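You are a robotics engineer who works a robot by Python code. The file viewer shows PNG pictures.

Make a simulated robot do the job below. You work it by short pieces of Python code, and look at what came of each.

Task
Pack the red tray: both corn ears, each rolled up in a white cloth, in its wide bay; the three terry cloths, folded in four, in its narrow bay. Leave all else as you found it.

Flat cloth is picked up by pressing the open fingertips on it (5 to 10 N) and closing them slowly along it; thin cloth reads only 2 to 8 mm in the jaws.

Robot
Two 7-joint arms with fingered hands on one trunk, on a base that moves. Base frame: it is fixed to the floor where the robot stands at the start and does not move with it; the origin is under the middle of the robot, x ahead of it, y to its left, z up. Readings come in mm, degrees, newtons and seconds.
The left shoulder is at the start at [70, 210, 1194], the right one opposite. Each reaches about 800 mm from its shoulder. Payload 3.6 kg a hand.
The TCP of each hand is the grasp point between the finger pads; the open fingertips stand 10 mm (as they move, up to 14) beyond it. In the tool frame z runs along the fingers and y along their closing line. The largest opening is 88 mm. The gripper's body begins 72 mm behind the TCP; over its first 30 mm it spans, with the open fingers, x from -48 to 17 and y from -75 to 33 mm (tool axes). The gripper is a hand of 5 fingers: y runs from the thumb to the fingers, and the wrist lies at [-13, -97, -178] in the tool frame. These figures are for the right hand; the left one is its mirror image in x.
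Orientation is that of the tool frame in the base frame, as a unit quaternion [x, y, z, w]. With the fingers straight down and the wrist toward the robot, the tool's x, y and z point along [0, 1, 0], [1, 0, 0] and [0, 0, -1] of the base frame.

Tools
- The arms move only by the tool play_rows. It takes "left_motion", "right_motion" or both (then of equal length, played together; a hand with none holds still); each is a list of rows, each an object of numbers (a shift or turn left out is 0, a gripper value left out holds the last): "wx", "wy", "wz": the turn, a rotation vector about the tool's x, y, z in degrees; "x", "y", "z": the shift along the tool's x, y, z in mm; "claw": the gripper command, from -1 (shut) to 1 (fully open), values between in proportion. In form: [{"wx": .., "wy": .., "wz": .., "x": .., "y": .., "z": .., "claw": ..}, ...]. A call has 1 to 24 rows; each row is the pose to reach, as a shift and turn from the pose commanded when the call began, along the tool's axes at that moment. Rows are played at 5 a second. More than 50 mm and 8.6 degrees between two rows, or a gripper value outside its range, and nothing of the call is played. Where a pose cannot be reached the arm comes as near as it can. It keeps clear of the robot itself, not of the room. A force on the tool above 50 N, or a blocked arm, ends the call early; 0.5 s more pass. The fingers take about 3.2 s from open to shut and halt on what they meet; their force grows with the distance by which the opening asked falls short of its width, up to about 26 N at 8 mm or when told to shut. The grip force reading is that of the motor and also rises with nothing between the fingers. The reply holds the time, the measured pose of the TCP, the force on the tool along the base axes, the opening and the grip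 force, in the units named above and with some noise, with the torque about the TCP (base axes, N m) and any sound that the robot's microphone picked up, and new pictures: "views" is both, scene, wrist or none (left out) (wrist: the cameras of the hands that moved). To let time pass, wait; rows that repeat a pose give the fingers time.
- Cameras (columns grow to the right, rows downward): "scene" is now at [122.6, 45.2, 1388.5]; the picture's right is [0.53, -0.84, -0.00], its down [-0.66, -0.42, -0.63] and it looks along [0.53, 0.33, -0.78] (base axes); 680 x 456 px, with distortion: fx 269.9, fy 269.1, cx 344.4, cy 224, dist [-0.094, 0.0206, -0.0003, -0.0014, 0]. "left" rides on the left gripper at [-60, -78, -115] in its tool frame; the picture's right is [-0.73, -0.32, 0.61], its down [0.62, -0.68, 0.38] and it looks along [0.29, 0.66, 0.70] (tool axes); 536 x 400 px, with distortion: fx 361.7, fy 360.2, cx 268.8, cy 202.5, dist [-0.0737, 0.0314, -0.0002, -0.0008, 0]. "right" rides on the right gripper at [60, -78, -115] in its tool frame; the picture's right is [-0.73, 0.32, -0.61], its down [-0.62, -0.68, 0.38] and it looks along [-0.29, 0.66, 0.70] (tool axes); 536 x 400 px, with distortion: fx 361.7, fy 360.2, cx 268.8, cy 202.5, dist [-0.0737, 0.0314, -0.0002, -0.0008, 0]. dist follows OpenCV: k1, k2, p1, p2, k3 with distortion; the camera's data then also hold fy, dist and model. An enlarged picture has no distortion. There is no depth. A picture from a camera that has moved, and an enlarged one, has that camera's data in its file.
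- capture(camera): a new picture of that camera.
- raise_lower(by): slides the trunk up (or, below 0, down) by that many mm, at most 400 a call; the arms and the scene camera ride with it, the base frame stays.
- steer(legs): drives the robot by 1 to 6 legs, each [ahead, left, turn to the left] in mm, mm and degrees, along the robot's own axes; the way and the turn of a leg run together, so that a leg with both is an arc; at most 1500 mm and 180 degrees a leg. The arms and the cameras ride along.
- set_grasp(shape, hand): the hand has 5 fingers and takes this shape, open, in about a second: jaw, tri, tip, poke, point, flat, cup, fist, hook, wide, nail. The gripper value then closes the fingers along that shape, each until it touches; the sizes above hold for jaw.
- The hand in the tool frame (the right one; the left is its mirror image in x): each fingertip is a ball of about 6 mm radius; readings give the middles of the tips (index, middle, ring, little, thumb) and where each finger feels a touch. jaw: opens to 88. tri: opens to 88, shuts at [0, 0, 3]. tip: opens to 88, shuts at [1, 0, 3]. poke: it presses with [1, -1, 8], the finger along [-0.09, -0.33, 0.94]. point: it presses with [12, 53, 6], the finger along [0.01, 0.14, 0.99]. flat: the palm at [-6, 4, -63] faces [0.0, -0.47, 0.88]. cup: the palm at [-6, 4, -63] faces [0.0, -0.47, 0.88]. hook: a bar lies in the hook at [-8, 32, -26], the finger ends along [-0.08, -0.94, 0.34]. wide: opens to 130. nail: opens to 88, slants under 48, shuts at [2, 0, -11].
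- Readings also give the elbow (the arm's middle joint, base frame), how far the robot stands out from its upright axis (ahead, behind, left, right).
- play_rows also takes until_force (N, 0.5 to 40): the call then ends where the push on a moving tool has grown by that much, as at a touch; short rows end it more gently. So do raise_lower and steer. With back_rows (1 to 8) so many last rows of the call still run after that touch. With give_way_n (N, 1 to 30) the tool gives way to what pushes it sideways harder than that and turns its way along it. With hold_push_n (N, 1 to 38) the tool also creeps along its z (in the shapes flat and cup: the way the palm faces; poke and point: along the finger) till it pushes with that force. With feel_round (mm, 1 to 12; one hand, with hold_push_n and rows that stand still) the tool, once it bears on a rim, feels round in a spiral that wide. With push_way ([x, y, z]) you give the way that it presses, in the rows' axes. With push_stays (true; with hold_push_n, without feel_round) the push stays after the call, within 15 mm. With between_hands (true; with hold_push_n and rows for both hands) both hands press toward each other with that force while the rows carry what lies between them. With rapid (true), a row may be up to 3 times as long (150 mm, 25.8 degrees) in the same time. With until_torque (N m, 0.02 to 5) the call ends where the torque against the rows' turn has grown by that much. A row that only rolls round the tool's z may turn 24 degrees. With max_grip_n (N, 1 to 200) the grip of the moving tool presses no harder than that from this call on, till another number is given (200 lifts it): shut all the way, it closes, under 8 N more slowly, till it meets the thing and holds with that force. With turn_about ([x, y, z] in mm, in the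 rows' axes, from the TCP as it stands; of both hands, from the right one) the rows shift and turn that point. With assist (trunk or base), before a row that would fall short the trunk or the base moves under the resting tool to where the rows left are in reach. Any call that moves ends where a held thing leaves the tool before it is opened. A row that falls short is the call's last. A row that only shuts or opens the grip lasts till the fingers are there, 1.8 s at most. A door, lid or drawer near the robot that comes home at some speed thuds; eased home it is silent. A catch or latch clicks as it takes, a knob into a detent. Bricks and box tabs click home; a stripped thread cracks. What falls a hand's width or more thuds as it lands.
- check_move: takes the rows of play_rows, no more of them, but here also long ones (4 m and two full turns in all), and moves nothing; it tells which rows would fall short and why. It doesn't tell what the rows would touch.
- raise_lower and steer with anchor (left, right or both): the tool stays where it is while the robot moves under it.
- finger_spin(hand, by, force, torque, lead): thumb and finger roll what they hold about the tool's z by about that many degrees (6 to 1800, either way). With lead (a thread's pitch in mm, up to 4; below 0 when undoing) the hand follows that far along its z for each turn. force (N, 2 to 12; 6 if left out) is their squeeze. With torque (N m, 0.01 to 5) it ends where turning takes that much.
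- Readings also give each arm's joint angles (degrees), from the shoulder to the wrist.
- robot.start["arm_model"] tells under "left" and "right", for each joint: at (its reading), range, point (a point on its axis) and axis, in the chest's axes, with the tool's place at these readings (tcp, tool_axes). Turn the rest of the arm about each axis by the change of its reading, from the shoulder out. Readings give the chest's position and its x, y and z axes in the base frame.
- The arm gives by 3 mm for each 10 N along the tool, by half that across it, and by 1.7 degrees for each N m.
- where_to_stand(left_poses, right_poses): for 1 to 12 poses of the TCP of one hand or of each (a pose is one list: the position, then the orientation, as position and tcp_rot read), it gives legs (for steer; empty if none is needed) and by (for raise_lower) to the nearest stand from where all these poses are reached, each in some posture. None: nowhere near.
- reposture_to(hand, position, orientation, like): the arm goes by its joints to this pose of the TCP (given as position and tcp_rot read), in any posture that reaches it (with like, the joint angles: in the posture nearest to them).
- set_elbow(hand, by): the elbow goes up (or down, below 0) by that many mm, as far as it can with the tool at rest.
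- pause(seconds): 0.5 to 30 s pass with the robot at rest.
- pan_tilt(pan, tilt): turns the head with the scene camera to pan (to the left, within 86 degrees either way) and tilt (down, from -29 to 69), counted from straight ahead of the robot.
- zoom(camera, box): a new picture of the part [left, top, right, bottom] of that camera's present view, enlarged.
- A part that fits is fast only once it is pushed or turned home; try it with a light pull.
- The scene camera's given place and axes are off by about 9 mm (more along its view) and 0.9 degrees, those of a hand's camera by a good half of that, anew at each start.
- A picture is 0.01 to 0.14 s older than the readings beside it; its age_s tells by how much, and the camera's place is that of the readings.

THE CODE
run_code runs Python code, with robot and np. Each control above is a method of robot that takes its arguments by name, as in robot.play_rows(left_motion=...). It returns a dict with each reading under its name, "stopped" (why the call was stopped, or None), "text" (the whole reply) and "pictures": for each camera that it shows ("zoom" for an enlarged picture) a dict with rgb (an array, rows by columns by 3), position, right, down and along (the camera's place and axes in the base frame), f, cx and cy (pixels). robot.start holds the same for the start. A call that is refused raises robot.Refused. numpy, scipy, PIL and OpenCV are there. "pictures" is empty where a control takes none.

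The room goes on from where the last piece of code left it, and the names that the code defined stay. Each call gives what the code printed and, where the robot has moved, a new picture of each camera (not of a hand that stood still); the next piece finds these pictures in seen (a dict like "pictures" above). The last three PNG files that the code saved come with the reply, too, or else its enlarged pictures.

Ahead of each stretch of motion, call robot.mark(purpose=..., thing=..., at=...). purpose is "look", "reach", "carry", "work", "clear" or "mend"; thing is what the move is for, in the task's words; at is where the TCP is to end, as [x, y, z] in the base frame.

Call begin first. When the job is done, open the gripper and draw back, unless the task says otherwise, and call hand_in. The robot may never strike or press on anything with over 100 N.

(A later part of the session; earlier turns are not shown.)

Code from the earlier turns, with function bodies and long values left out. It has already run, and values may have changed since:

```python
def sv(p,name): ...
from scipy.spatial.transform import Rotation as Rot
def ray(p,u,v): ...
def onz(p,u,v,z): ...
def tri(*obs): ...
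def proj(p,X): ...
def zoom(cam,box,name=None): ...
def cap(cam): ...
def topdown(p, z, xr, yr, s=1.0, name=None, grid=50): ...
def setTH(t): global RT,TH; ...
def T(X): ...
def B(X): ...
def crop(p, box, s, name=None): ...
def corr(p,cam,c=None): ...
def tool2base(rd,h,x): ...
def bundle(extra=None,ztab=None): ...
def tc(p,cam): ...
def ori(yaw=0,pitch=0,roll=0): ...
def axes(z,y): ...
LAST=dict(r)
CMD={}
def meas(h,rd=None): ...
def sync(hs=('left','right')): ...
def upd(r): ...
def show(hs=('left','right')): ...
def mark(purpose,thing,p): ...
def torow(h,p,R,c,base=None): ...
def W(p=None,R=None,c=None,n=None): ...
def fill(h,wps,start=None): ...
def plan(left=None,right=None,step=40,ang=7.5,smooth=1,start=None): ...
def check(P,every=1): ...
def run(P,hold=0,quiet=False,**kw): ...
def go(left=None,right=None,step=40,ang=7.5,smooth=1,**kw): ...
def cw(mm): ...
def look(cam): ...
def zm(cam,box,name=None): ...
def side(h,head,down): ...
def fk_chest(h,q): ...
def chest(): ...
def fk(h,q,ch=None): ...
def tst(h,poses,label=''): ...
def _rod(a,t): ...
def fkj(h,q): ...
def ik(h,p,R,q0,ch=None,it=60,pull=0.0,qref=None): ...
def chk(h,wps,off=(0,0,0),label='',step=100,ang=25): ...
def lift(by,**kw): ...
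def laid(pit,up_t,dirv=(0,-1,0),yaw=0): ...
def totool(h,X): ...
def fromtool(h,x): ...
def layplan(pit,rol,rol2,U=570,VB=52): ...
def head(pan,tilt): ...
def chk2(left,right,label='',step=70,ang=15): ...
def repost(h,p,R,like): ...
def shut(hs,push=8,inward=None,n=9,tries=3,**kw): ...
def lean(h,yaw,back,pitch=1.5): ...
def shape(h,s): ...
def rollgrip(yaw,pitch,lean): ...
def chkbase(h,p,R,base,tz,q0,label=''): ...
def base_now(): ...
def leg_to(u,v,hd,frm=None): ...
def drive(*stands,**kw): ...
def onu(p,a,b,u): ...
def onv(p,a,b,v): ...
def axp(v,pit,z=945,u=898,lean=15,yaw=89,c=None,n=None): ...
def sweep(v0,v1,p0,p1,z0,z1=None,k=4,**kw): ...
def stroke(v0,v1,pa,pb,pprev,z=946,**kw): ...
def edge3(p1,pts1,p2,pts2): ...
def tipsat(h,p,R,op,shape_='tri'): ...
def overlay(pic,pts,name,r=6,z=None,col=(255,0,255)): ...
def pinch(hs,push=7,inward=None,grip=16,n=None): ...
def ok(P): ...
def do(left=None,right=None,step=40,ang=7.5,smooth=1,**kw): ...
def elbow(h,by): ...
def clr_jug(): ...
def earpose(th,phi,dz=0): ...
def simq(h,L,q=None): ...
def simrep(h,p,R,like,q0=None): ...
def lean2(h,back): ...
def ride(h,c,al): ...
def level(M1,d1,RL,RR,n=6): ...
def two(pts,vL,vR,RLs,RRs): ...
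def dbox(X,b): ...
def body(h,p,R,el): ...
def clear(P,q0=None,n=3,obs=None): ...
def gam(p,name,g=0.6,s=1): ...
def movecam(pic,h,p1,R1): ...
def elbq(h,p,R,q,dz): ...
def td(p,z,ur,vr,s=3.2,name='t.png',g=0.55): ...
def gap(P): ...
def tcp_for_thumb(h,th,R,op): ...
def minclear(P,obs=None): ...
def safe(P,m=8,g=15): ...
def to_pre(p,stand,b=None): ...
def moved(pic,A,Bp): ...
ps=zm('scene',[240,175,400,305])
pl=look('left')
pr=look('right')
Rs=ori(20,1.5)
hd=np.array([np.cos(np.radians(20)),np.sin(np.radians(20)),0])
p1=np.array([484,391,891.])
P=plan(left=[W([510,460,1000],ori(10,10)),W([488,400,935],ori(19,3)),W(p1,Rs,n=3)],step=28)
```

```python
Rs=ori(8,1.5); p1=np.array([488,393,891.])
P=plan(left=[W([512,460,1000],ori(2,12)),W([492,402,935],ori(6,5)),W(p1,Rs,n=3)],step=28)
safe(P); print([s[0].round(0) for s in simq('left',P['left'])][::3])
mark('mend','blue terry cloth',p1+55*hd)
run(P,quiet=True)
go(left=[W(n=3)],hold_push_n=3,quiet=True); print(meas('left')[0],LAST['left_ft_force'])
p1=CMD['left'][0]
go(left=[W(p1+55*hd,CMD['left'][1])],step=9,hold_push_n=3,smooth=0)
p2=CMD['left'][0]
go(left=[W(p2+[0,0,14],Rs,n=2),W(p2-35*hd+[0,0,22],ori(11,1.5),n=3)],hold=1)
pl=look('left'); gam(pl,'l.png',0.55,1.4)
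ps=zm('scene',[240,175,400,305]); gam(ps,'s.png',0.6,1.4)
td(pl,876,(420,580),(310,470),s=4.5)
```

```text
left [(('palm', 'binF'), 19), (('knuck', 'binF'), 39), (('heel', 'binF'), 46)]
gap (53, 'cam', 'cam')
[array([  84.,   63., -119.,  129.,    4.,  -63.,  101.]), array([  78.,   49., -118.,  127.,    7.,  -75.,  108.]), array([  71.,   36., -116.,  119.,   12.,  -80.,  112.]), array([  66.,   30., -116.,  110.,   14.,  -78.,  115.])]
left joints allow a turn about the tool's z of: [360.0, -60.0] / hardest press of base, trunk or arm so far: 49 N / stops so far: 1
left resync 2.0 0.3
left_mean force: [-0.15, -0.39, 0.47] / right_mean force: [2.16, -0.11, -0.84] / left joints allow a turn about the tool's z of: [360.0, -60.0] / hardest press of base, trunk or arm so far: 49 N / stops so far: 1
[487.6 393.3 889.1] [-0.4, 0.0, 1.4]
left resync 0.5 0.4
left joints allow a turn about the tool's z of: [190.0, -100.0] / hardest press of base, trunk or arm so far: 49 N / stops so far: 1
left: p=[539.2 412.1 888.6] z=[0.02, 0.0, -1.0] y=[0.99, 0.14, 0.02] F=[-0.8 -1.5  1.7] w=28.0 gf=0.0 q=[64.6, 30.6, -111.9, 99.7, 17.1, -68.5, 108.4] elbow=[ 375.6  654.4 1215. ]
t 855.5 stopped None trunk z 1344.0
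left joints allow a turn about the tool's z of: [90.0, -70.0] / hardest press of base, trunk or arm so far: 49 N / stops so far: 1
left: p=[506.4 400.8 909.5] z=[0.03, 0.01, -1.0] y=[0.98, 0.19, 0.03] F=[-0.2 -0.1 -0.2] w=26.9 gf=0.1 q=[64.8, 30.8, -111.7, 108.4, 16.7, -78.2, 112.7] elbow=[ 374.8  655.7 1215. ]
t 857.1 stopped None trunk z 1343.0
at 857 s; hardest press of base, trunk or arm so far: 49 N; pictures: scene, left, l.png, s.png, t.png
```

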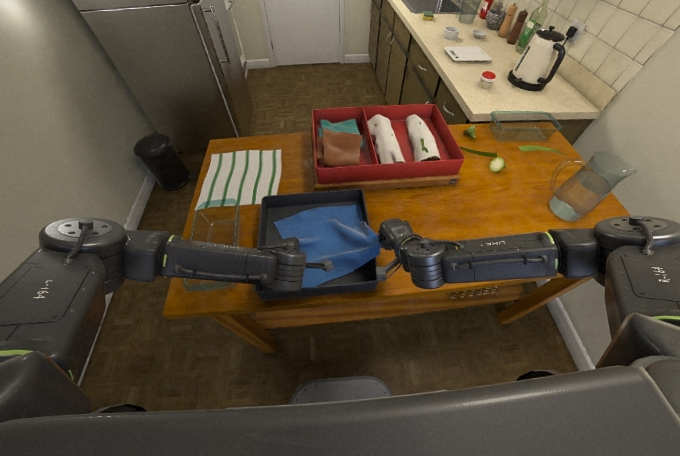

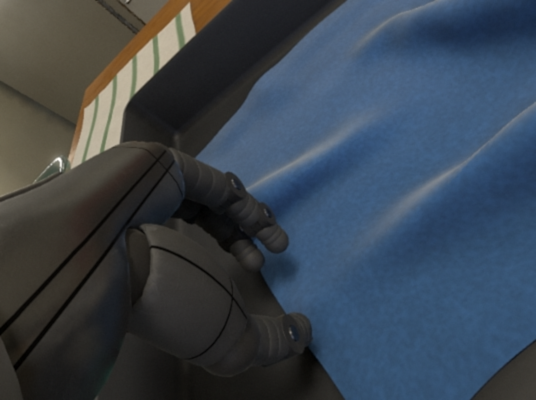

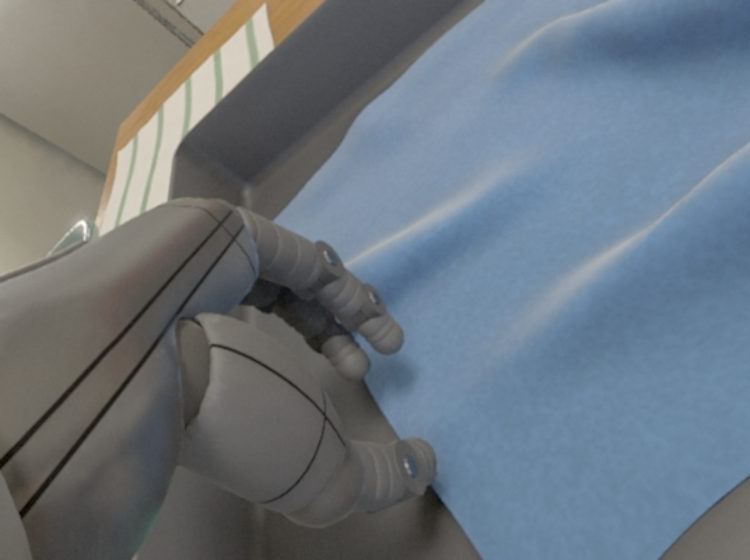

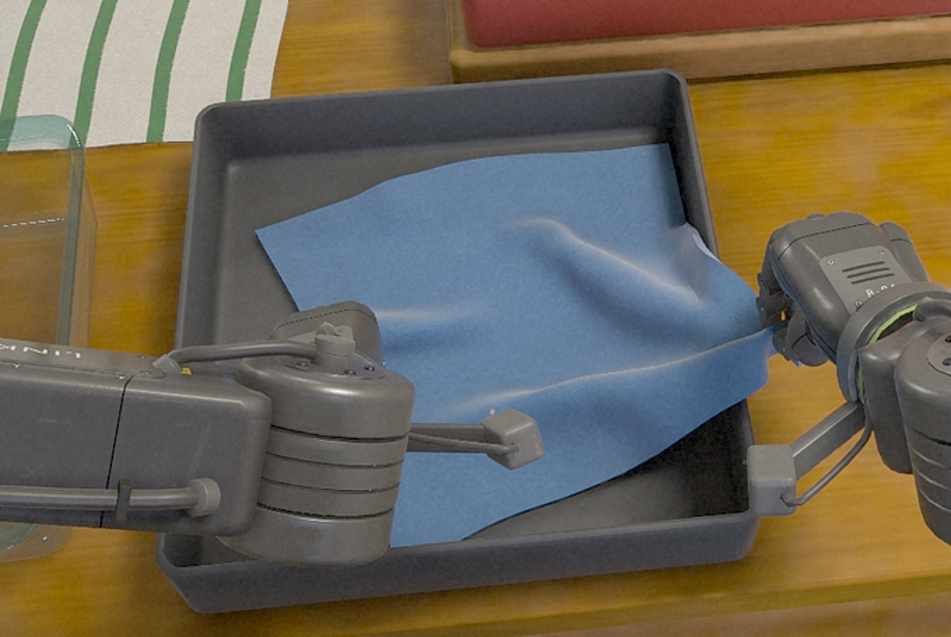

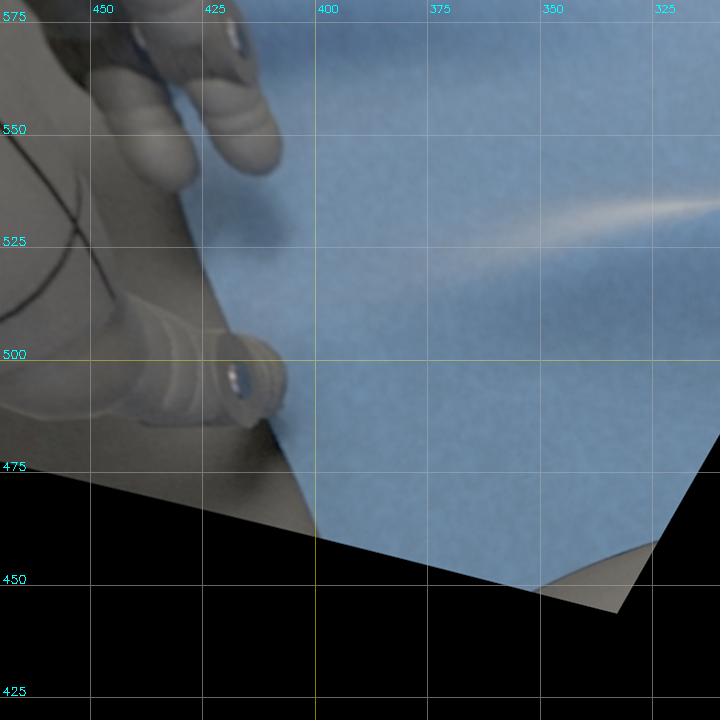

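```python
Rs=ori(11,1.5)
go(left=[W([503,398,889.5],Rs,n=3)],quiet=True)
go(left=[W(n=4)],hold_push_n=6,quiet=True); print(meas('left')[0],LAST['left_ft_force'])
p1=CMD['left'][0]; hd=np.array([np.cos(np.radians(15)),np.sin(np.radians(15)),0])
go(left=[W(p1+52*hd,CMD['left'][1])],step=8,hold_push_n=6,smooth=0)
p2=CMD['left'][0]
go(left=[W(p2+[0,0,16],Rs,n=2),W([506,392,908],ori(12,1.5),n=3)],hold=1)
pl=look('left'); gam(pl,'l.png',0.55,1.4)
ps=zm('scene',[240,175,400,305]); gam(ps,'s.png',0.6,1.4)
td(pl,876,(420,580),(310,470),s=4.5)
```

```text
left joints allow a turn about the tool's z of: [360.0, -70.0] / hardest press of base, trunk or arm so far: 49 N / stops so far: 1
left resync 1.9 0.5
left_mean force: [-0.48, -0.23, 3.68] / right_mean force: [2.25, -0.11, -0.77] / left joints allow a turn about the tool's z of: [360.0, -70.0] / hardest press of base, trunk or arm so far: 49 N / stops so far: 1
[503.3 398.4 887.7] [-0.9, 0.1, 6.0]
left resync 0.9 0.2
left joints allow a turn about the tool's z of: [170.0, -110.0] / hardest press of base, trunk or arm so far: 49 N / stops so far: 1
left: p=[552.9 411.3 888. ] z=[0.03, 0.01, -1.0] y=[0.98, 0.18, 0.03] F=[-1.6 -1.   4.2] w=27.5 gf=0.0 q=[63.5, 29.5, -109.4, 96.6, 18.0, -68.9, 107.6] elbow=[ 376.1  649.1 1210. ]
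t 861.7 stopped None trunk z 1343.1
left joints allow a turn about the tool's z of: [360.0, 0.0] / hardest press of base, trunk or arm so far: 49 N / stops so far: 1
left: p=[506.3 393.1 905.9] z=[0.03, 0.01, -1.0] y=[0.98, 0.21, 0.03] F=[-0.  -0.1 -0.5] w=28.3 gf=0.0 q=[62.9, 29.3, -109.8, 106.8, 16.6, -79.8, 112.7] elbow=[ 374.5  647.5 1206. ]
t 863.4 stopped None trunk z 1343.2
at 863 s; hardest press of base, trunk or arm so far: 49 N; pictures: scene, left, l.png, s.png, t.png
```

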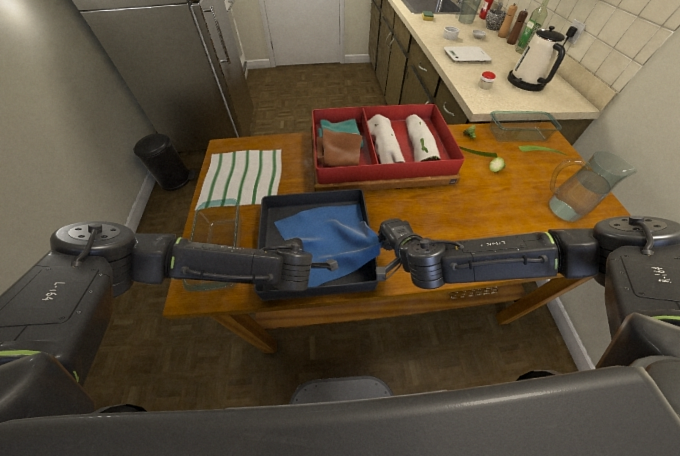

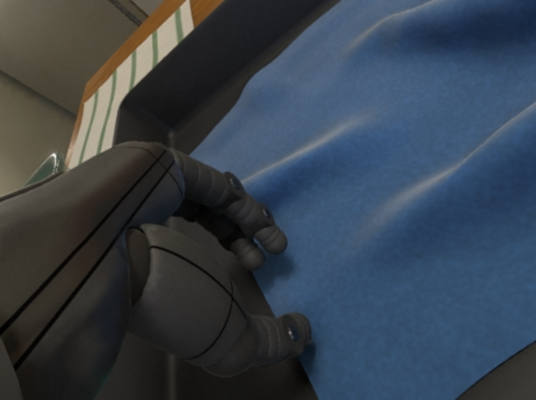

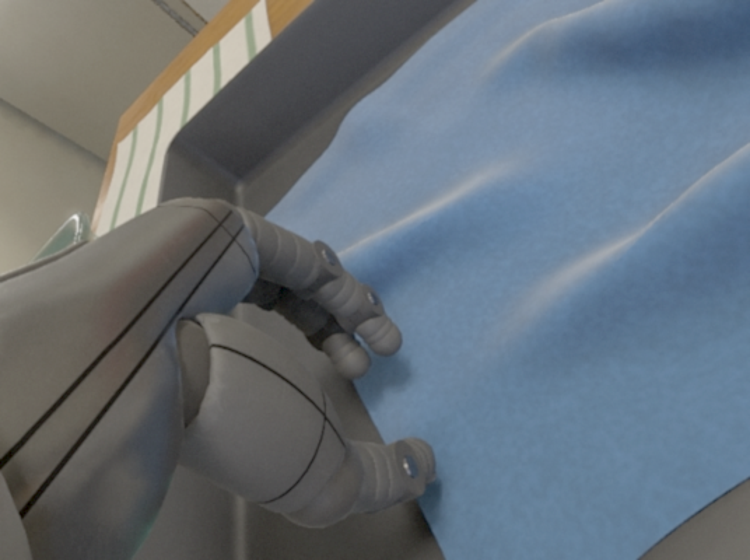

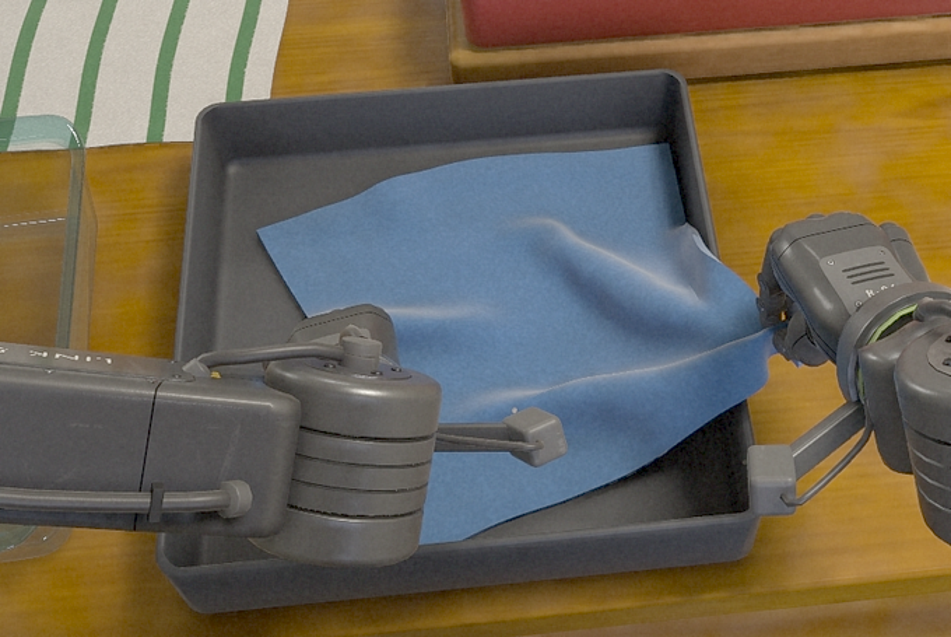

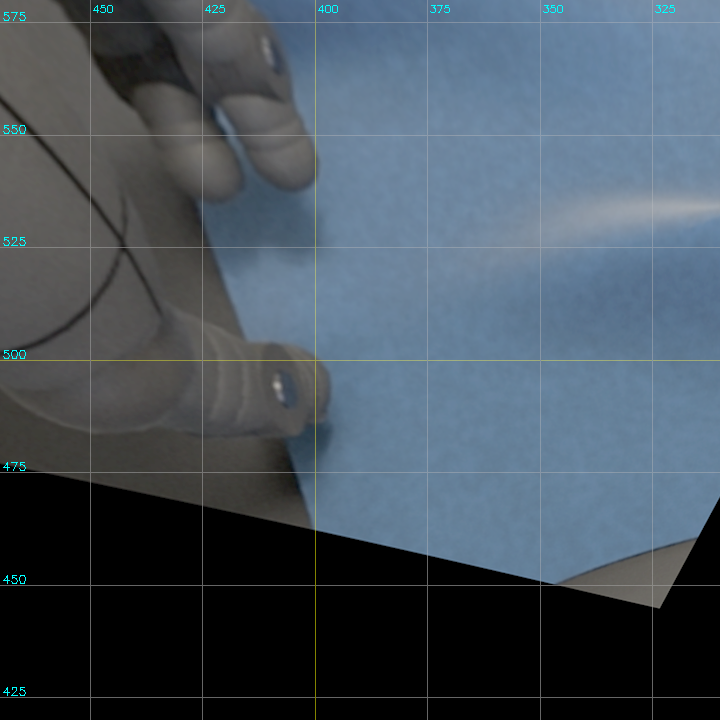

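```python
P=plan(left=[W([515,392,935],ori(6,4)),W([525,385,960],ori(4,10))],right=[W([570,175,962],ori(18,15)),W([628,165,962],ori(28,15))],step=12)
safe(P)
q={h:simq(h,P[h])[-1][0] for h in P}; print(q)
for vb in (250,180,110,40,10):
    ch=(np.array([60,vb,1344.]),np.eye(3))
    for h in q:
        q[h],e,pts=ik(h,P[h][-1][0],P[h][-1][1],q[h],ch=ch); print(vb,h,q[h].round(0),round(e,1),pts[3].round())
qq,e,pts=ik('left',[497,345,887],ori(38,1.5),q['left'],ch=ch); print(qq.round(0),e)
```

```text
left [(('palm', 'binF'), 47), (('knuck', 'binL'), 64), (('knuck', 'binF'), 65)]
right [(('palm', 'binR'), 82), (('knuck', 'binR'), 87), (('palm', 'binF'), 95)]
gap (50, 'cam', 'cam')
{'left': array([  68.5,   31.5, -110.9,  113.9,   10.8,  -80.8,  108.8]), 'right': array([  73.5,   44.9, -110.9,   93.7,    8.9,  -23.2,   80.6])}
250 left [  70.   42. -114.  118.    8.  -74.  108.] 0.0 [ 355.  647. 1250.]
250 right [  72.   37. -109.   94.    9.  -31.   82.] 0.0 [ 373. -125. 1254.]
180 left [  72.   54. -116.  120.    4.  -64.  106.] 0.0 [ 315.  624. 1271.]
180 right [  71.   27. -108.   90.   11.  -37.   83.] 0.0 [ 396. -145. 1243.]
110 left [  74.   65. -119.  118.    2.  -53.  103.] 0.0 [ 270.  588. 1290.]
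110 right [  70.   16. -107.   83.   14.  -41.   83.] 0.0 [ 411. -157. 1234.]
40 left [  76.   74. -120.  113.    1.  -40.  100.] 0.0 [ 229.  538. 1304.]
40 right [  69.    3. -106.   72.   17.  -43.   82.] 0.0 [ 413. -161. 1227.]
10 left [  77.   77. -121.  110.    1.  -34.   99.] 0.0 [ 215.  514. 1309.]
10 right [  68.   -2. -106.   66.   18.  -42.   81.] 0.0 [ 410. -161. 1225.]
[  66.   59. -117.  107.   16.  -65.  124.] 0.0052693688945843415
at 863 s; hardest press of base, trunk or arm so far: 49 N; pictures: scene
```

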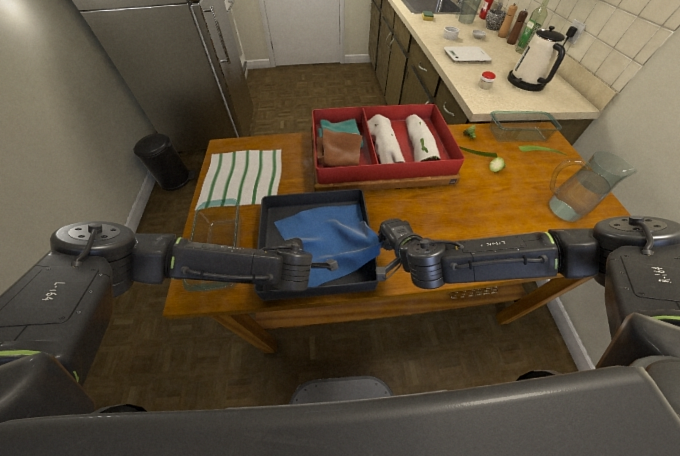

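```python
P=plan(left=[W([515,400,930],ori(4,5)),W([525,405,950],ori(2,10))],right=[W([570,175,962],ori(18,15)),W([628,165,962],ori(28,15))],step=12)
safe(P)
mark('mend','blue terry cloth',[628,165,962])
run(P,hold=2)
pl=look('left'); gam(pl,'l.png',0.55,1.4)
ps=zm('scene',[240,175,400,305]); gam(ps,'s.png',0.6,1.4)
td(ps,876,(400,730),(170,520),s=2.6)
```

```text
left [(('palm', 'binF'), 46), (('knuck', 'binL'), 62), (('knuck', 'binF'), 65)]
right [(('palm', 'binR'), 82), (('knuck', 'binR'), 87), (('palm', 'binF'), 95)]
gap (52, 'cam', 'cam')
left_mean force: [0.38, -0.9, 0.04] / right_mean force: [2.11, -0.66, -1.58] / left joints allow a turn about the tool's z of: [90.0, -50.0] / right joints allow a turn about the tool's z of: [160.0, -310.0] / hardest press of base, trunk or arm so far: 49 N / stops so far: 1
left: p=[524.8 405.8 947.8] z=[0.17, 0.01, -0.98] y=[0.98, 0.04, 0.17] F=[ 0.2 -1.  -0.1] w=28.3 gf=0.1 q=[67.2, 35.5, -111.8, 114.3, 7.5, -76.7, 107.7] elbow=[ 369.6  677.9 1231. ]
right: p=[628.1 164.6 957.9] z=[0.23, 0.13, -0.97] y=[0.85, 0.45, 0.26] F=[ 1.6 -1.5 -1.4] w=0.0 gf=16.4 q=[72.7, 45.0, -110.5, 93.4, 7.8, -22.7, 81.3] elbow=[ 343.7  -96.4 1264. ]
t 866.7 stopped None trunk z 1343.5
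at 867 s; hardest press of base, trunk or arm so far: 49 N; pictures: scene, right, left, l.png, s.png, t.png
```

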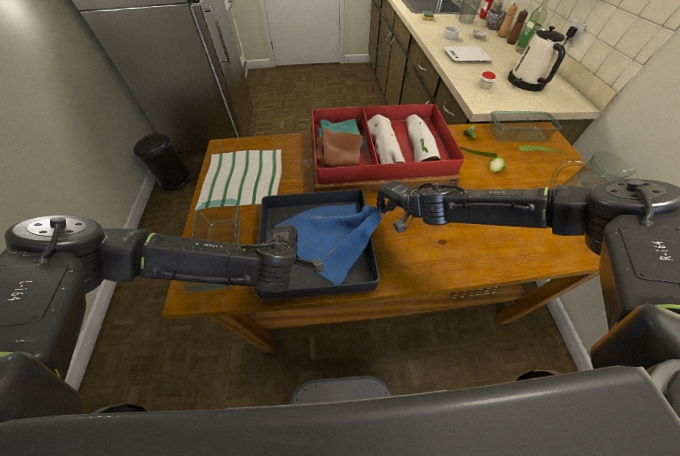

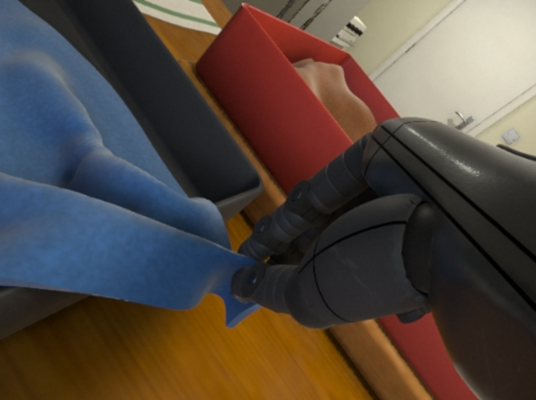

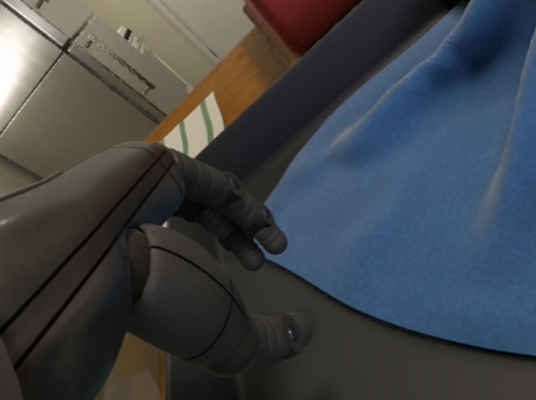

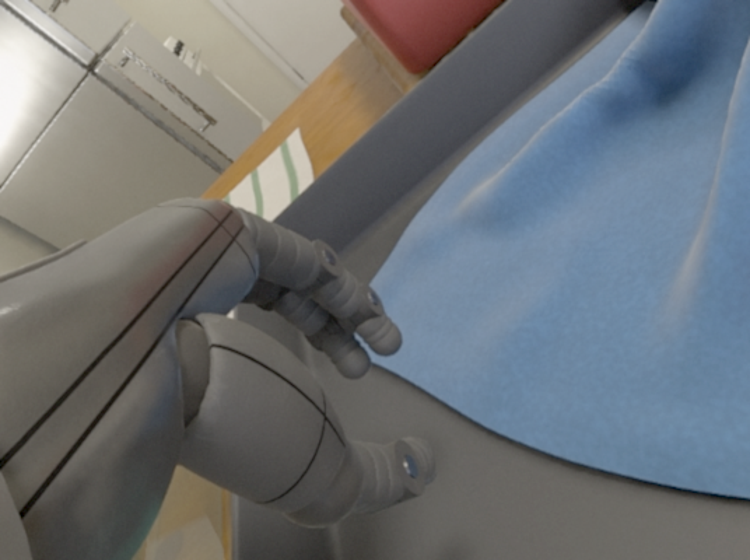

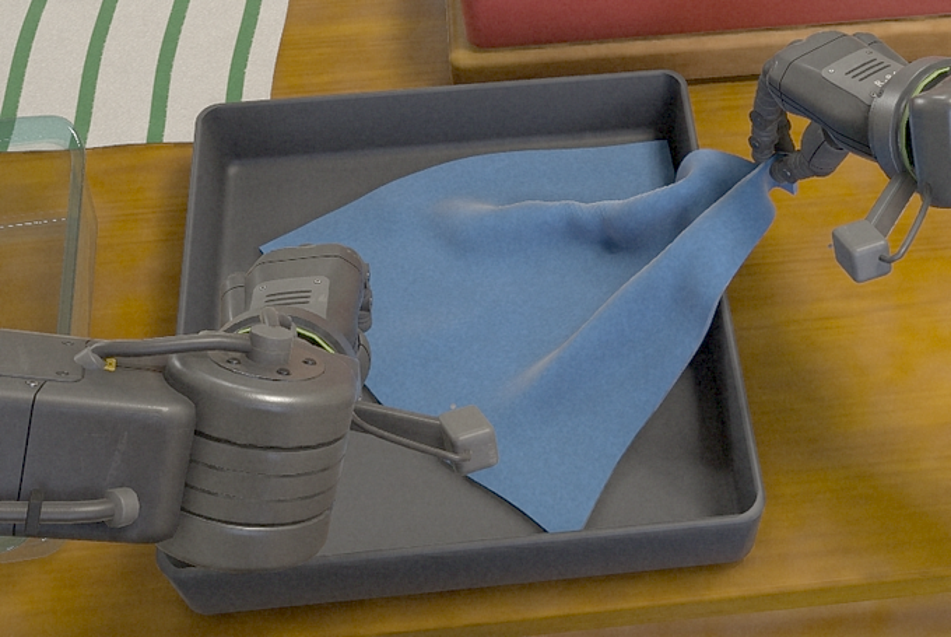

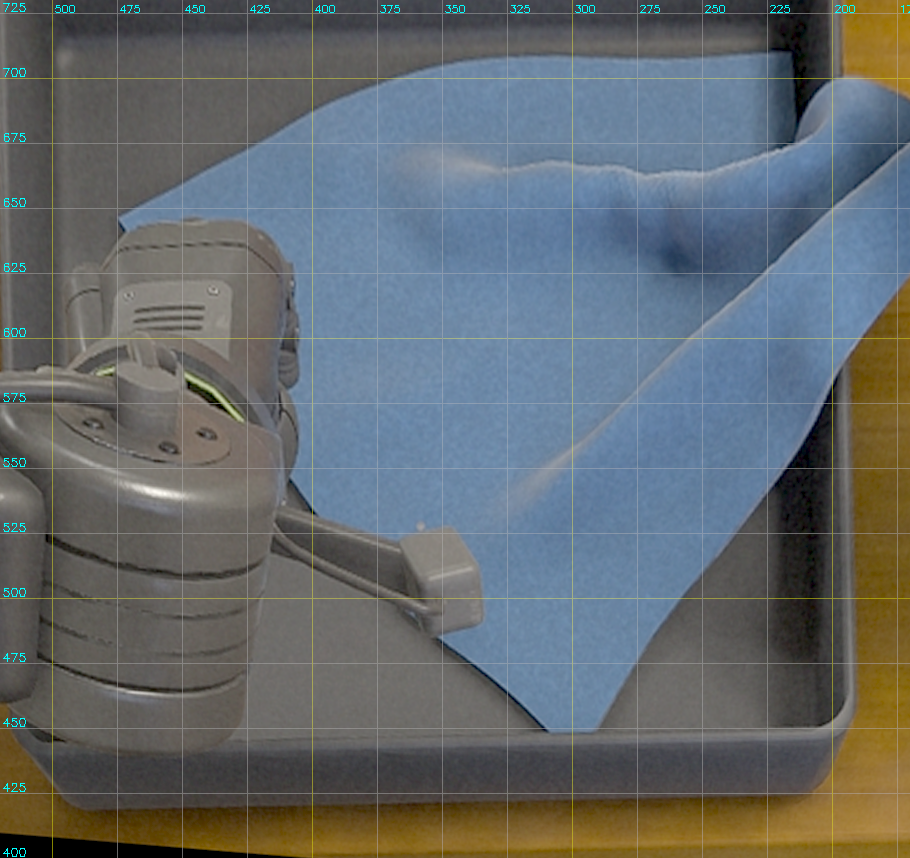

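```python
for stand_ in [(60,0,0),(45,-30,0),(30,-20,0),(50,-10,10),(40,-20,8)]:
    q={h:np.array(LAST[h+'_joint angles']) for h in ('left','right')}; b0=base_now()
    for f in np.linspace(0.2,1,5):
        b=b0+(np.array(stand_)-b0)*f; ch=(np.array([b[0],b[1],1344.]),Rot.from_euler('z',b[2],degrees=True).as_matrix())
        for h in q: q[h],e,pts=ik(h,*CMD[h],q[h],ch=ch)
    print(stand_,'R',q['right'].round(0),round(e,1))
    qq=q['left']
    for p,R in [([490,350,940],ori(25,6)),([469,308,905],ori(45,1.5)),([469,308,887],ori(45,1.5))]:
        qq,e,pts=ik('left',p,R,qq,ch=ch); print('   L',qq.round(0),round(e,1))
```

```text
(60, 0, 0) R [  69.   -4. -107.   63.   19.  -42.   82.] 0.0
   L [  71.   71. -119.  117.    7.  -60.  113.] 0.0
   L [  65.   58. -115.  115.   18.  -78.  130.] 0.0
   L [  63.   57. -116.  111.   17.  -76.  131.] 0.0
(45, -30, 0) R [  68.  -13. -108.   50.   24.  -37.   78.] 0.0
   L [  73.   73. -119.  112.    9.  -54.  110.] 0.0
   L [  67.   61. -116.  111.   19.  -72.  127.] 0.0
   L [  65.   59. -117.  108.   18.  -71.  129.] 0.0
(30, -20, 0) R [  69.  -13. -109.   47.   27.  -34.   76.] 0.0
   L [  73.   70. -118.  111.   11.  -55.  110.] 0.0
   L [  67.   58. -115.  109.   21.  -73.  126.] 0.0
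   L [  65.   56. -115.  106.   20.  -71.  128.] 0.0
(50, -10, 10) R [  69.    8. -105.   72.   16.  -47.   86.] 0.0
   L [  73.   57. -116.  109.   13.  -57.  106.] 0.0
   L [  66.   47. -112.  106.   22.  -75.  121.] 0.0
   L [  64.   45. -112.  103.   20.  -74.  123.] 0.0
(40, -20, 8) R [  69.    2. -105.   64.   19.  -43.   84.] 0.0
   L [  74.   60. -116.  107.   14.  -55.  106.] 0.0
   L [  67.   49. -112.  105.   22.  -73.  121.] 0.0
   L [  65.   48. -113.  102.   21.  -72.  123.] 0.0
at 867 s; hardest press of base, trunk or arm so far: 49 N; pictures: none, as the robot has not moved
```

```python
mark('reach','blue terry cloth',[469,308,887])
drive((55,-18,5),anchor='both'); show()
P=plan(left=[W([497,360,945],ori(22,7)),W([478,318,925],ori(42,2)),W([476,316,918],ori(44,1.5))],step=22)
safe(P); print([s[0].round(0) for s in simq('left',P['left'])][::3])
run(P,hold=2)
pl=look('left'); gam(pl,'l.png',0.55,1.4)
td(pl,876,(410,540),(240,370),s=6)
print(tipsat('left',*meas('left'),LAST['left_grip_width']))
```

```text
base [ 56.8 -11.3   5. ] None
['hardest press of base, trunk or arm so far: 49 N', 'stops so far: 1']
left: p=[526.2 413.8 947.7] z=[0.18, 0.01, -0.98] y=[0.98, 0.04, 0.18] F=[ 0.2 -1.3 -0.2] w=28.3 gf=0.1 q=[76.1, 72.8, -119.1, 99.8, 1.4, -22.9, 95.1] elbow=[ 192.7  496.6 1303. ]
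right: p=[628.4 172.  957.8] z=[0.23, 0.13, -0.96] y=[0.85, 0.45, 0.26] F=[ 1.7 -0.9 -1. ] w=0.0 gf=16.6 q=[67.1, 0.2, -104.0, 66.7, 15.6, -45.4, 83.6] elbow=[ 422.6 -163.9 1218. ]
t 873.9 stopped None trunk z 1344.0
left [(('knuck', 'binF'), 36), (('palm', 'binF'), 40), (('heel', 'binF'), 73)]
gap (4, 'cam', 'cam')
Traceback (most recent call last):
  File "code331", line 4, in <module>
    safe(P); print([s[0].round(0) for s in simq('left',P['left'])][::3])
    ~~~~^^^
  File "code287", line 10, in safe
    assert a>=m,'too close'; assert b[0]>=g,'arms close'; assert ok(P),'reach'
                                    ^^^^^^^
AssertionError: arms close
at 874 s; hardest press of base, trunk or arm so far: 49 N; pictures: scene, right, left
```

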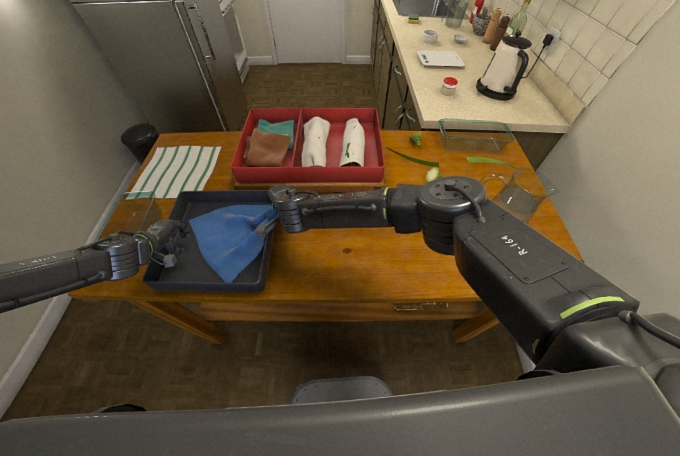

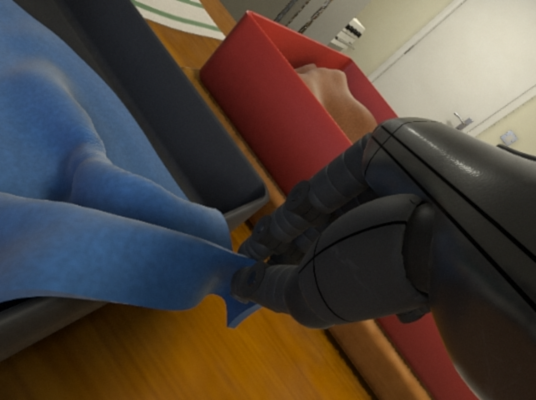

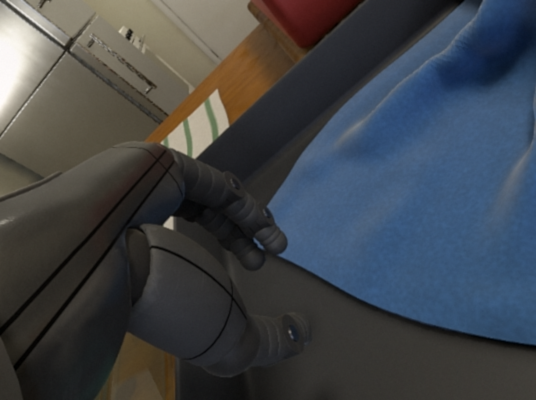

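```python
P=plan(left=[W([505,365,948],ori(20,7)),W([488,318,928],ori(42,2)),W([486,312,920],ori(45,1.5))],right=[W([636,164,958],ori(44,15)),W([645,156,958],ori(52,15)),W([645,156,958],ori(52,15))],step=22)
safe(P); print([s[0].round(0) for s in simq('left',P['left'])][::3],simq('right',P['right'])[-1][0].round(0))
run(P,hold=2)
pl=look('left'); gam(pl,'l.png',0.55,1.4)
td(pl,876,(410,540),(240,370),s=6)
print(tipsat('left',*meas('left'),LAST['left_grip_width']))
```

```text
left [(('knuck', 'binF'), 43), (('palm', 'binF'), 44), (('heel', 'binF'), 75)]
right [(('knuck', 'binR'), 88), (('palm', 'binR'), 90), (('knuck', 'trayF'), 92)]
gap (63, 'cam', 'cam')
[array([  76.,   71., -119.,  105.,    5.,  -35.,   98.]), array([  72.,   62., -116.,  113.,   15.,  -64.,  112.])] [  76.    3. -118.   60.   35.  -13.   64.]
left_mean force: [-0.15, 0.18, -0.17] / right_mean force: [2.33, 0.12, -1.4] / left joints allow a turn about the tool's z of: [80.0, -60.0] / right joints allow a turn about the tool's z of: [90.0, -40.0] / hardest press of base, trunk or arm so far: 49 N / stops so far: 1
left: p=[486.4 310.3 920.7] z=[0.02, 0.02, -1.0] y=[0.71, 0.7, 0.03] F=[ 0.1 -0.1 -0.4] w=28.3 gf=0.0 q=[67.7, 54.3, -111.9, 111.3, 22.1, -76.8, 122.4] elbow=[ 270.4  451.1 1258. ]
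right: p=[645.6 154.  958.6] z=[0.16, 0.21, -0.97] y=[0.59, 0.76, 0.26] F=[ 2.4 -0.8 -1.4] w=0.0 gf=16.5 q=[75.6, 3.6, -116.4, 61.5, 34.8, -13.8, 62.9] elbow=[ 439.1 -183.  1255. ]
t 876.3 stopped None trunk z 1343.9
[[505.4 320.2 917.9]
 [495.3 330.4 918. ]
 [472.  296.  917.2]]
at 876 s; hardest press of base, trunk or arm so far: 49 N; pictures: scene, right, left, l.png, t.png
```

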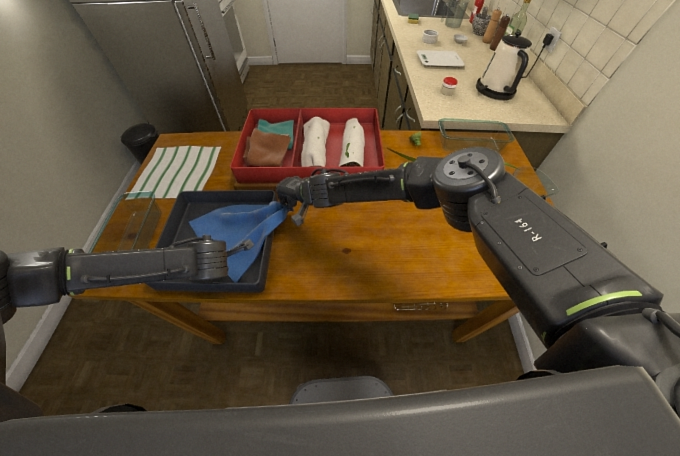

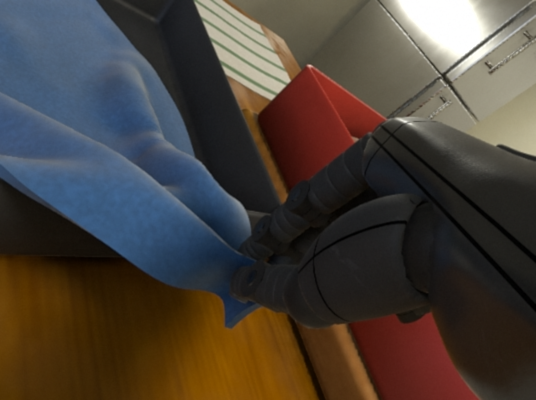

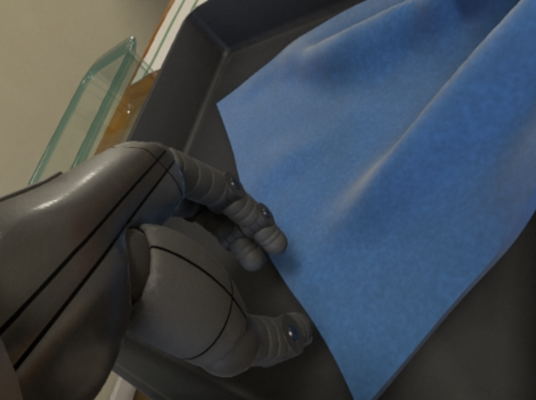

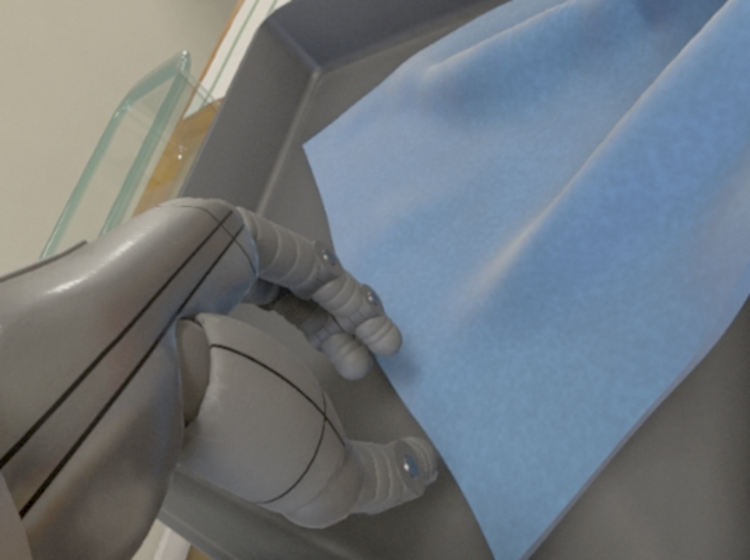

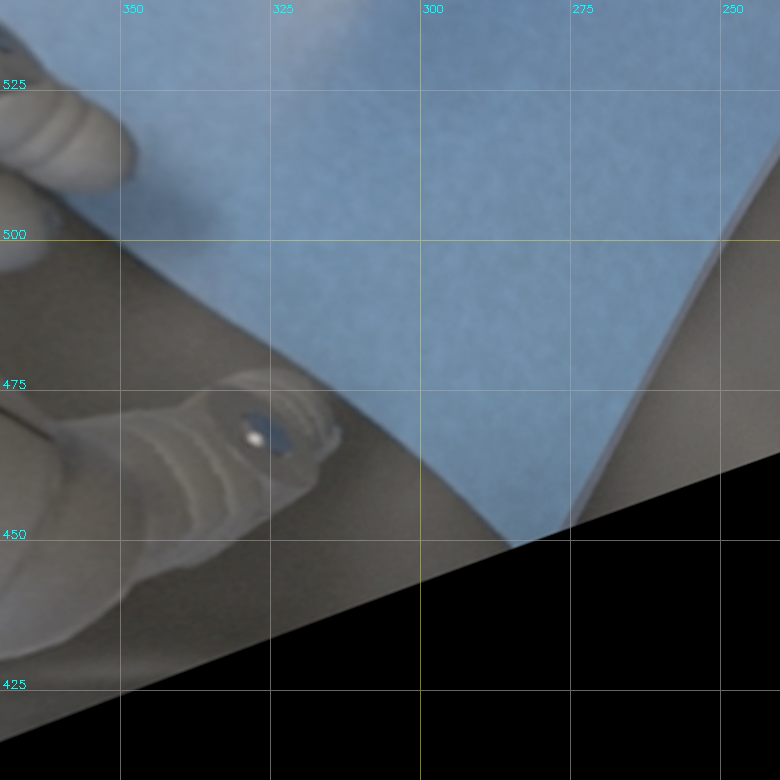

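```python
Rs=ori(46,1.5); p1=np.array([478,291,890.])
P=plan(left=[W(p1+[2,4,12],Rs),W(p1,Rs,n=2)],step=14)
safe(P); print(simq('left',P['left'])[-1][0].round(0)); print(tipsat('left',p1,Rs,28))
run(P,quiet=True)
pinch(('left',),push=7,grip=16)
print([l for l in LAST['text'].split('\n') if 'left_fingertips' in l])
z1=zm('left',[206,190,386,370]); gam(z1,'l0.png',0.5,1.3)
p0=CMD['left'][0]
mark('work','blue terry cloth',[640,60,1150])
P=plan(left=[W(p0+[2,0,14],Rs,n=2),W(p0+[22,8,48],ori(38,6),n=3)],step=15)
safe(P); run(P,hold=1)
print([l for l in LAST['text'].split('\n') if 'left_fingertips' in l])
pl=look('left'); gam(pl,'l.png',0.55,1.6)
```

```text
left [(('palm', 'binF'), 13), (('knuck', 'binF'), 14), (('heel', 'binF'), 45)]
gap (56, 'cam', 'cam')
[  64.   49. -112.  108.   20.  -78.  127.]
[[496.7 301.1 887.2]
 [486.3 311.1 887.2]
 [464.  276.5 886.5]]
left joints allow a turn about the tool's z of: [360.0, -60.0] / hardest press of base, trunk or arm so far: 49 N / stops so far: 1
left resync 3.0 0.4
left_mean force: [-0.33, -0.23, 3.81] / right_mean force: [2.39, -0.1, -1.29] / left joints allow a turn about the tool's z of: [360.0, -60.0] / hardest press of base, trunk or arm so far: 49 N / stops so far: 1
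touch [('left', np.float64(887.5), 5.9)]
shut: None [('left', 0.0, 15.6)]
left: p=[478.8 288.9 888.3] z=[0.02, 0.02, -1.0] y=[0.7, 0.71, 0.02] F=[-0.2 -0.7  7. ] w=0.0 gf=15.6 q=[63.6, 48.9, -112.8, 107.3, 19.8, -77.5, 127.4] elbow=[ 284.   432.8 1236. ]
t 882.3 stopped None trunk z 1344.5
['left_fingertips: [[-3.9, 4.7, 4.2], [8.8, 3.2, 3.7], [21.3, -4.4, -55.4], [31.3, -4.8, -58.8], [0.2, -8.3, 2.9]]']
left [(('palm', 'binF'), 19), (('knuck', 'binF'), 19), (('palm', 'binR'), 49)]
gap (49, 'cam', 'cam')
left joints allow a turn about the tool's z of: [80.0, -60.0] / hardest press of base, trunk or arm so far: 49 N / stops so far: 1
left: p=[500.1 296.9 933.9] z=[0.08, 0.06, -0.99] y=[0.78, 0.62, 0.11] F=[ 0.2 -0.3 -0.2] w=0.0 gf=15.9 q=[68.1, 53.3, -112.3, 113.0, 15.9, -77.8, 120.5] elbow=[ 274.7  447.9 1258. ]
t 883.8 stopped None trunk z 1344.5
['left_fingertips: [[-3.9, 4.7, 4.2], [8.8, 3.2, 3.7], [21.3, -4.4, -55.4], [31.3, -4.8, -58.8], [0.2, -8.3, 2.9]]']
at 884 s; hardest press of base, trunk or arm so far: 49 N; pictures: scene, left, l0.png, l.png
```

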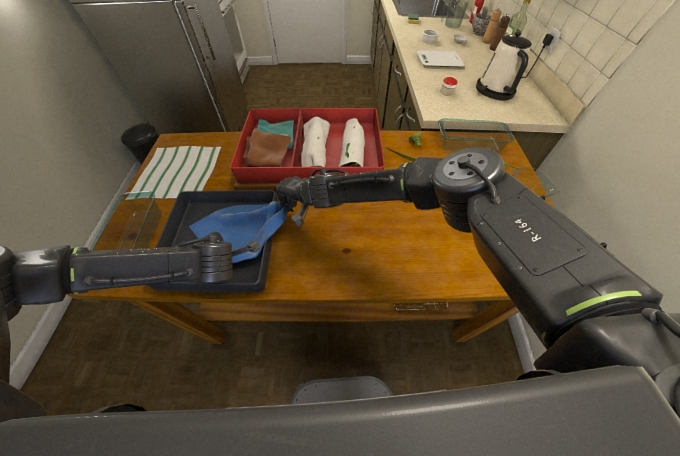

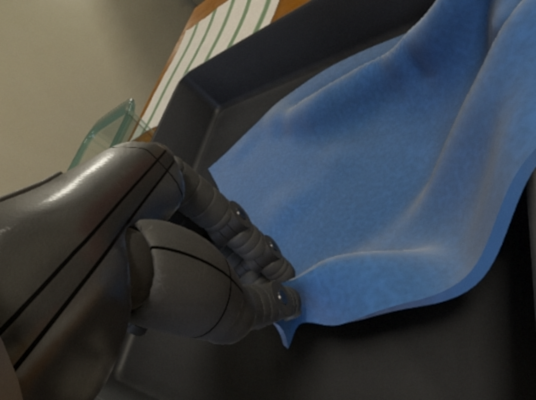

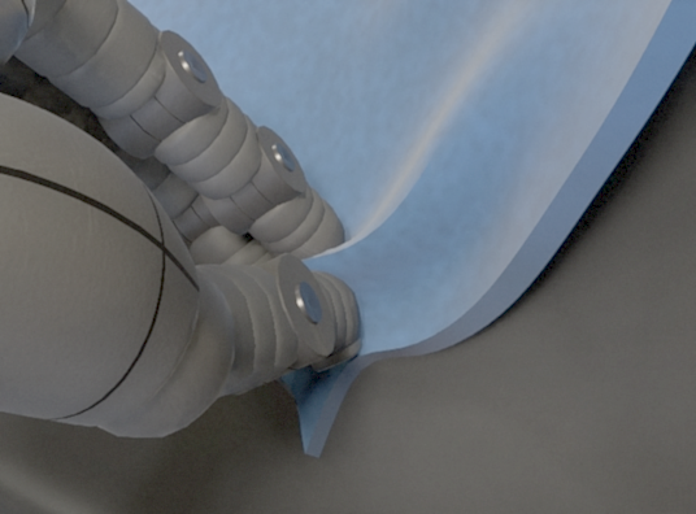

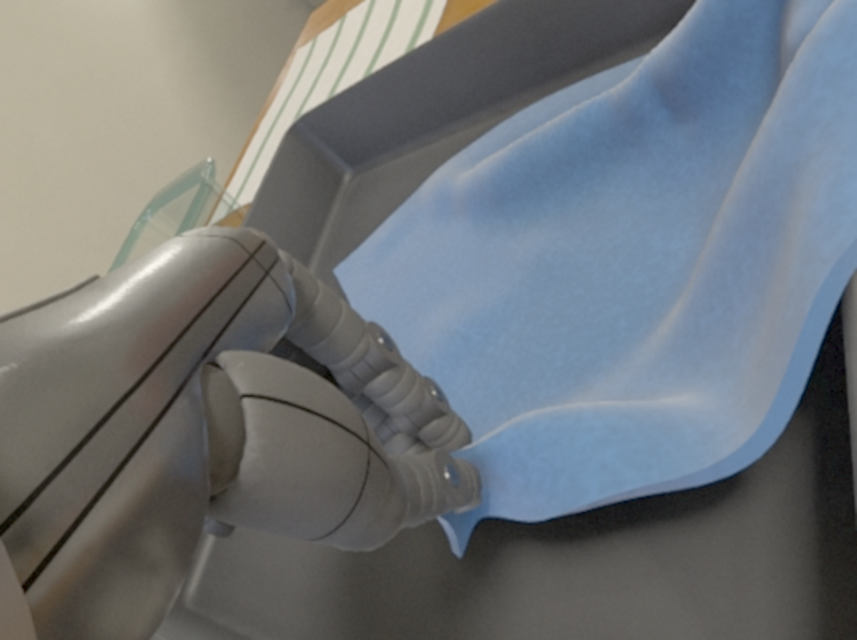

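```python
vL,vR=62,-166
RL=ori(-8,18,-10); RR=ori(8,18,10)
L=[W([555,320,1040],ori(15,12,-4)),W([615,290,1150],ori(0,17,-8)),W([655,190,1180],ori(-6,18,-10)),W([680,vL,1160],RL)]
R_=[W([650,125,1050],ori(38,16,4)),W([650,70,1150],ori(24,18,8)),W([665,-35,1180],ori(14,18,10)),W([680,vR,1160],RR)]
P=plan(left=L,right=R_,step=30)
safe(P); print([round(np.linalg.norm(a[0]-b[0])) for a,b in zip(P['left'],P['right'])])
for h in P: print(h,[s[0].round(0) for s in simq(h,P[h])][::4])
run(P,hold=4)
ps=zm('scene',[280,100,470,280]); gam(ps,'s.png',0.6,1.3)
```

```text
left [(('palm', 'binF'), 86), (('knuck', 'binF'), 92), (('palm', 'binR'), 106)]
right [(('knuck', 'trayF'), 102), (('knuck', 'div'), 112), (('knuck', 'binR'), 117)]
gap (61, 'cam', 'cam')
[204, 207, 211, 215, 216, 217, 219, 221, 222, 223, 224, 225, 226, 226, 227, 227, 228]
left [array([  72.,   57., -113.,  115.,   15.,  -72.,  114.]), array([  86.,   68., -111.,  117.,   22.,  -49.,   91.]), array([  98.,   64., -110.,  112.,   41.,  -37.,   71.]), array([  98.,   49., -107.,  106.,   44.,  -39.,   75.]), array([  94.,   31., -104.,   97.,   38.,  -45.,   83.])]
right [array([  77.,    6., -113.,   67.,   34.,  -19.,   65.]), array([  83.,   17., -105.,   86.,   33.,  -37.,   74.]), array([  90.,   28., -100.,  100.,   36.,  -49.,   81.]), array([  93.,   44., -100.,  108.,   38.,  -50.,   80.]), array([  92.,   59., -102.,  108.,   39.,  -41.,   75.])]
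left_mean force: [0.29, -1.68, 0.68] / right_mean force: [2.58, -0.44, -1.61] / left joints allow a turn about the tool's z of: [40.0, -120.0] / right joints allow a turn about the tool's z of: [140.0, -20.0] / hardest press of base, trunk or arm so far: 49 N / stops so far: 1
left: p=[ 679.8   63.  1158.1] z=[0.28, -0.21, -0.94] y=[0.94, -0.13, 0.31] F=[-0.3 -1.9  0.5] w=0.0 gf=15.8 q=[94.8, 30.9, -105.3, 97.8, 37.7, -44.7, 84.6] elbow=[ 373.9  360.2 1360. ]
right: p=[ 679.3 -167.8 1159.9] z=[0.28, 0.22, -0.94] y=[0.94, 0.13, 0.31] F=[ 2.3 -1.5 -0.9] w=0.0 gf=16.0 q=[94.2, 59.1, -104.1, 109.2, 39.1, -41.3, 75.8] elbow=[ 348.1 -447.3 1350. ]
t 889.0 stopped None trunk z 1344.0
at 889 s; hardest press of base, trunk or arm so far: 49 N; pictures: scene, right, left, s.png
```

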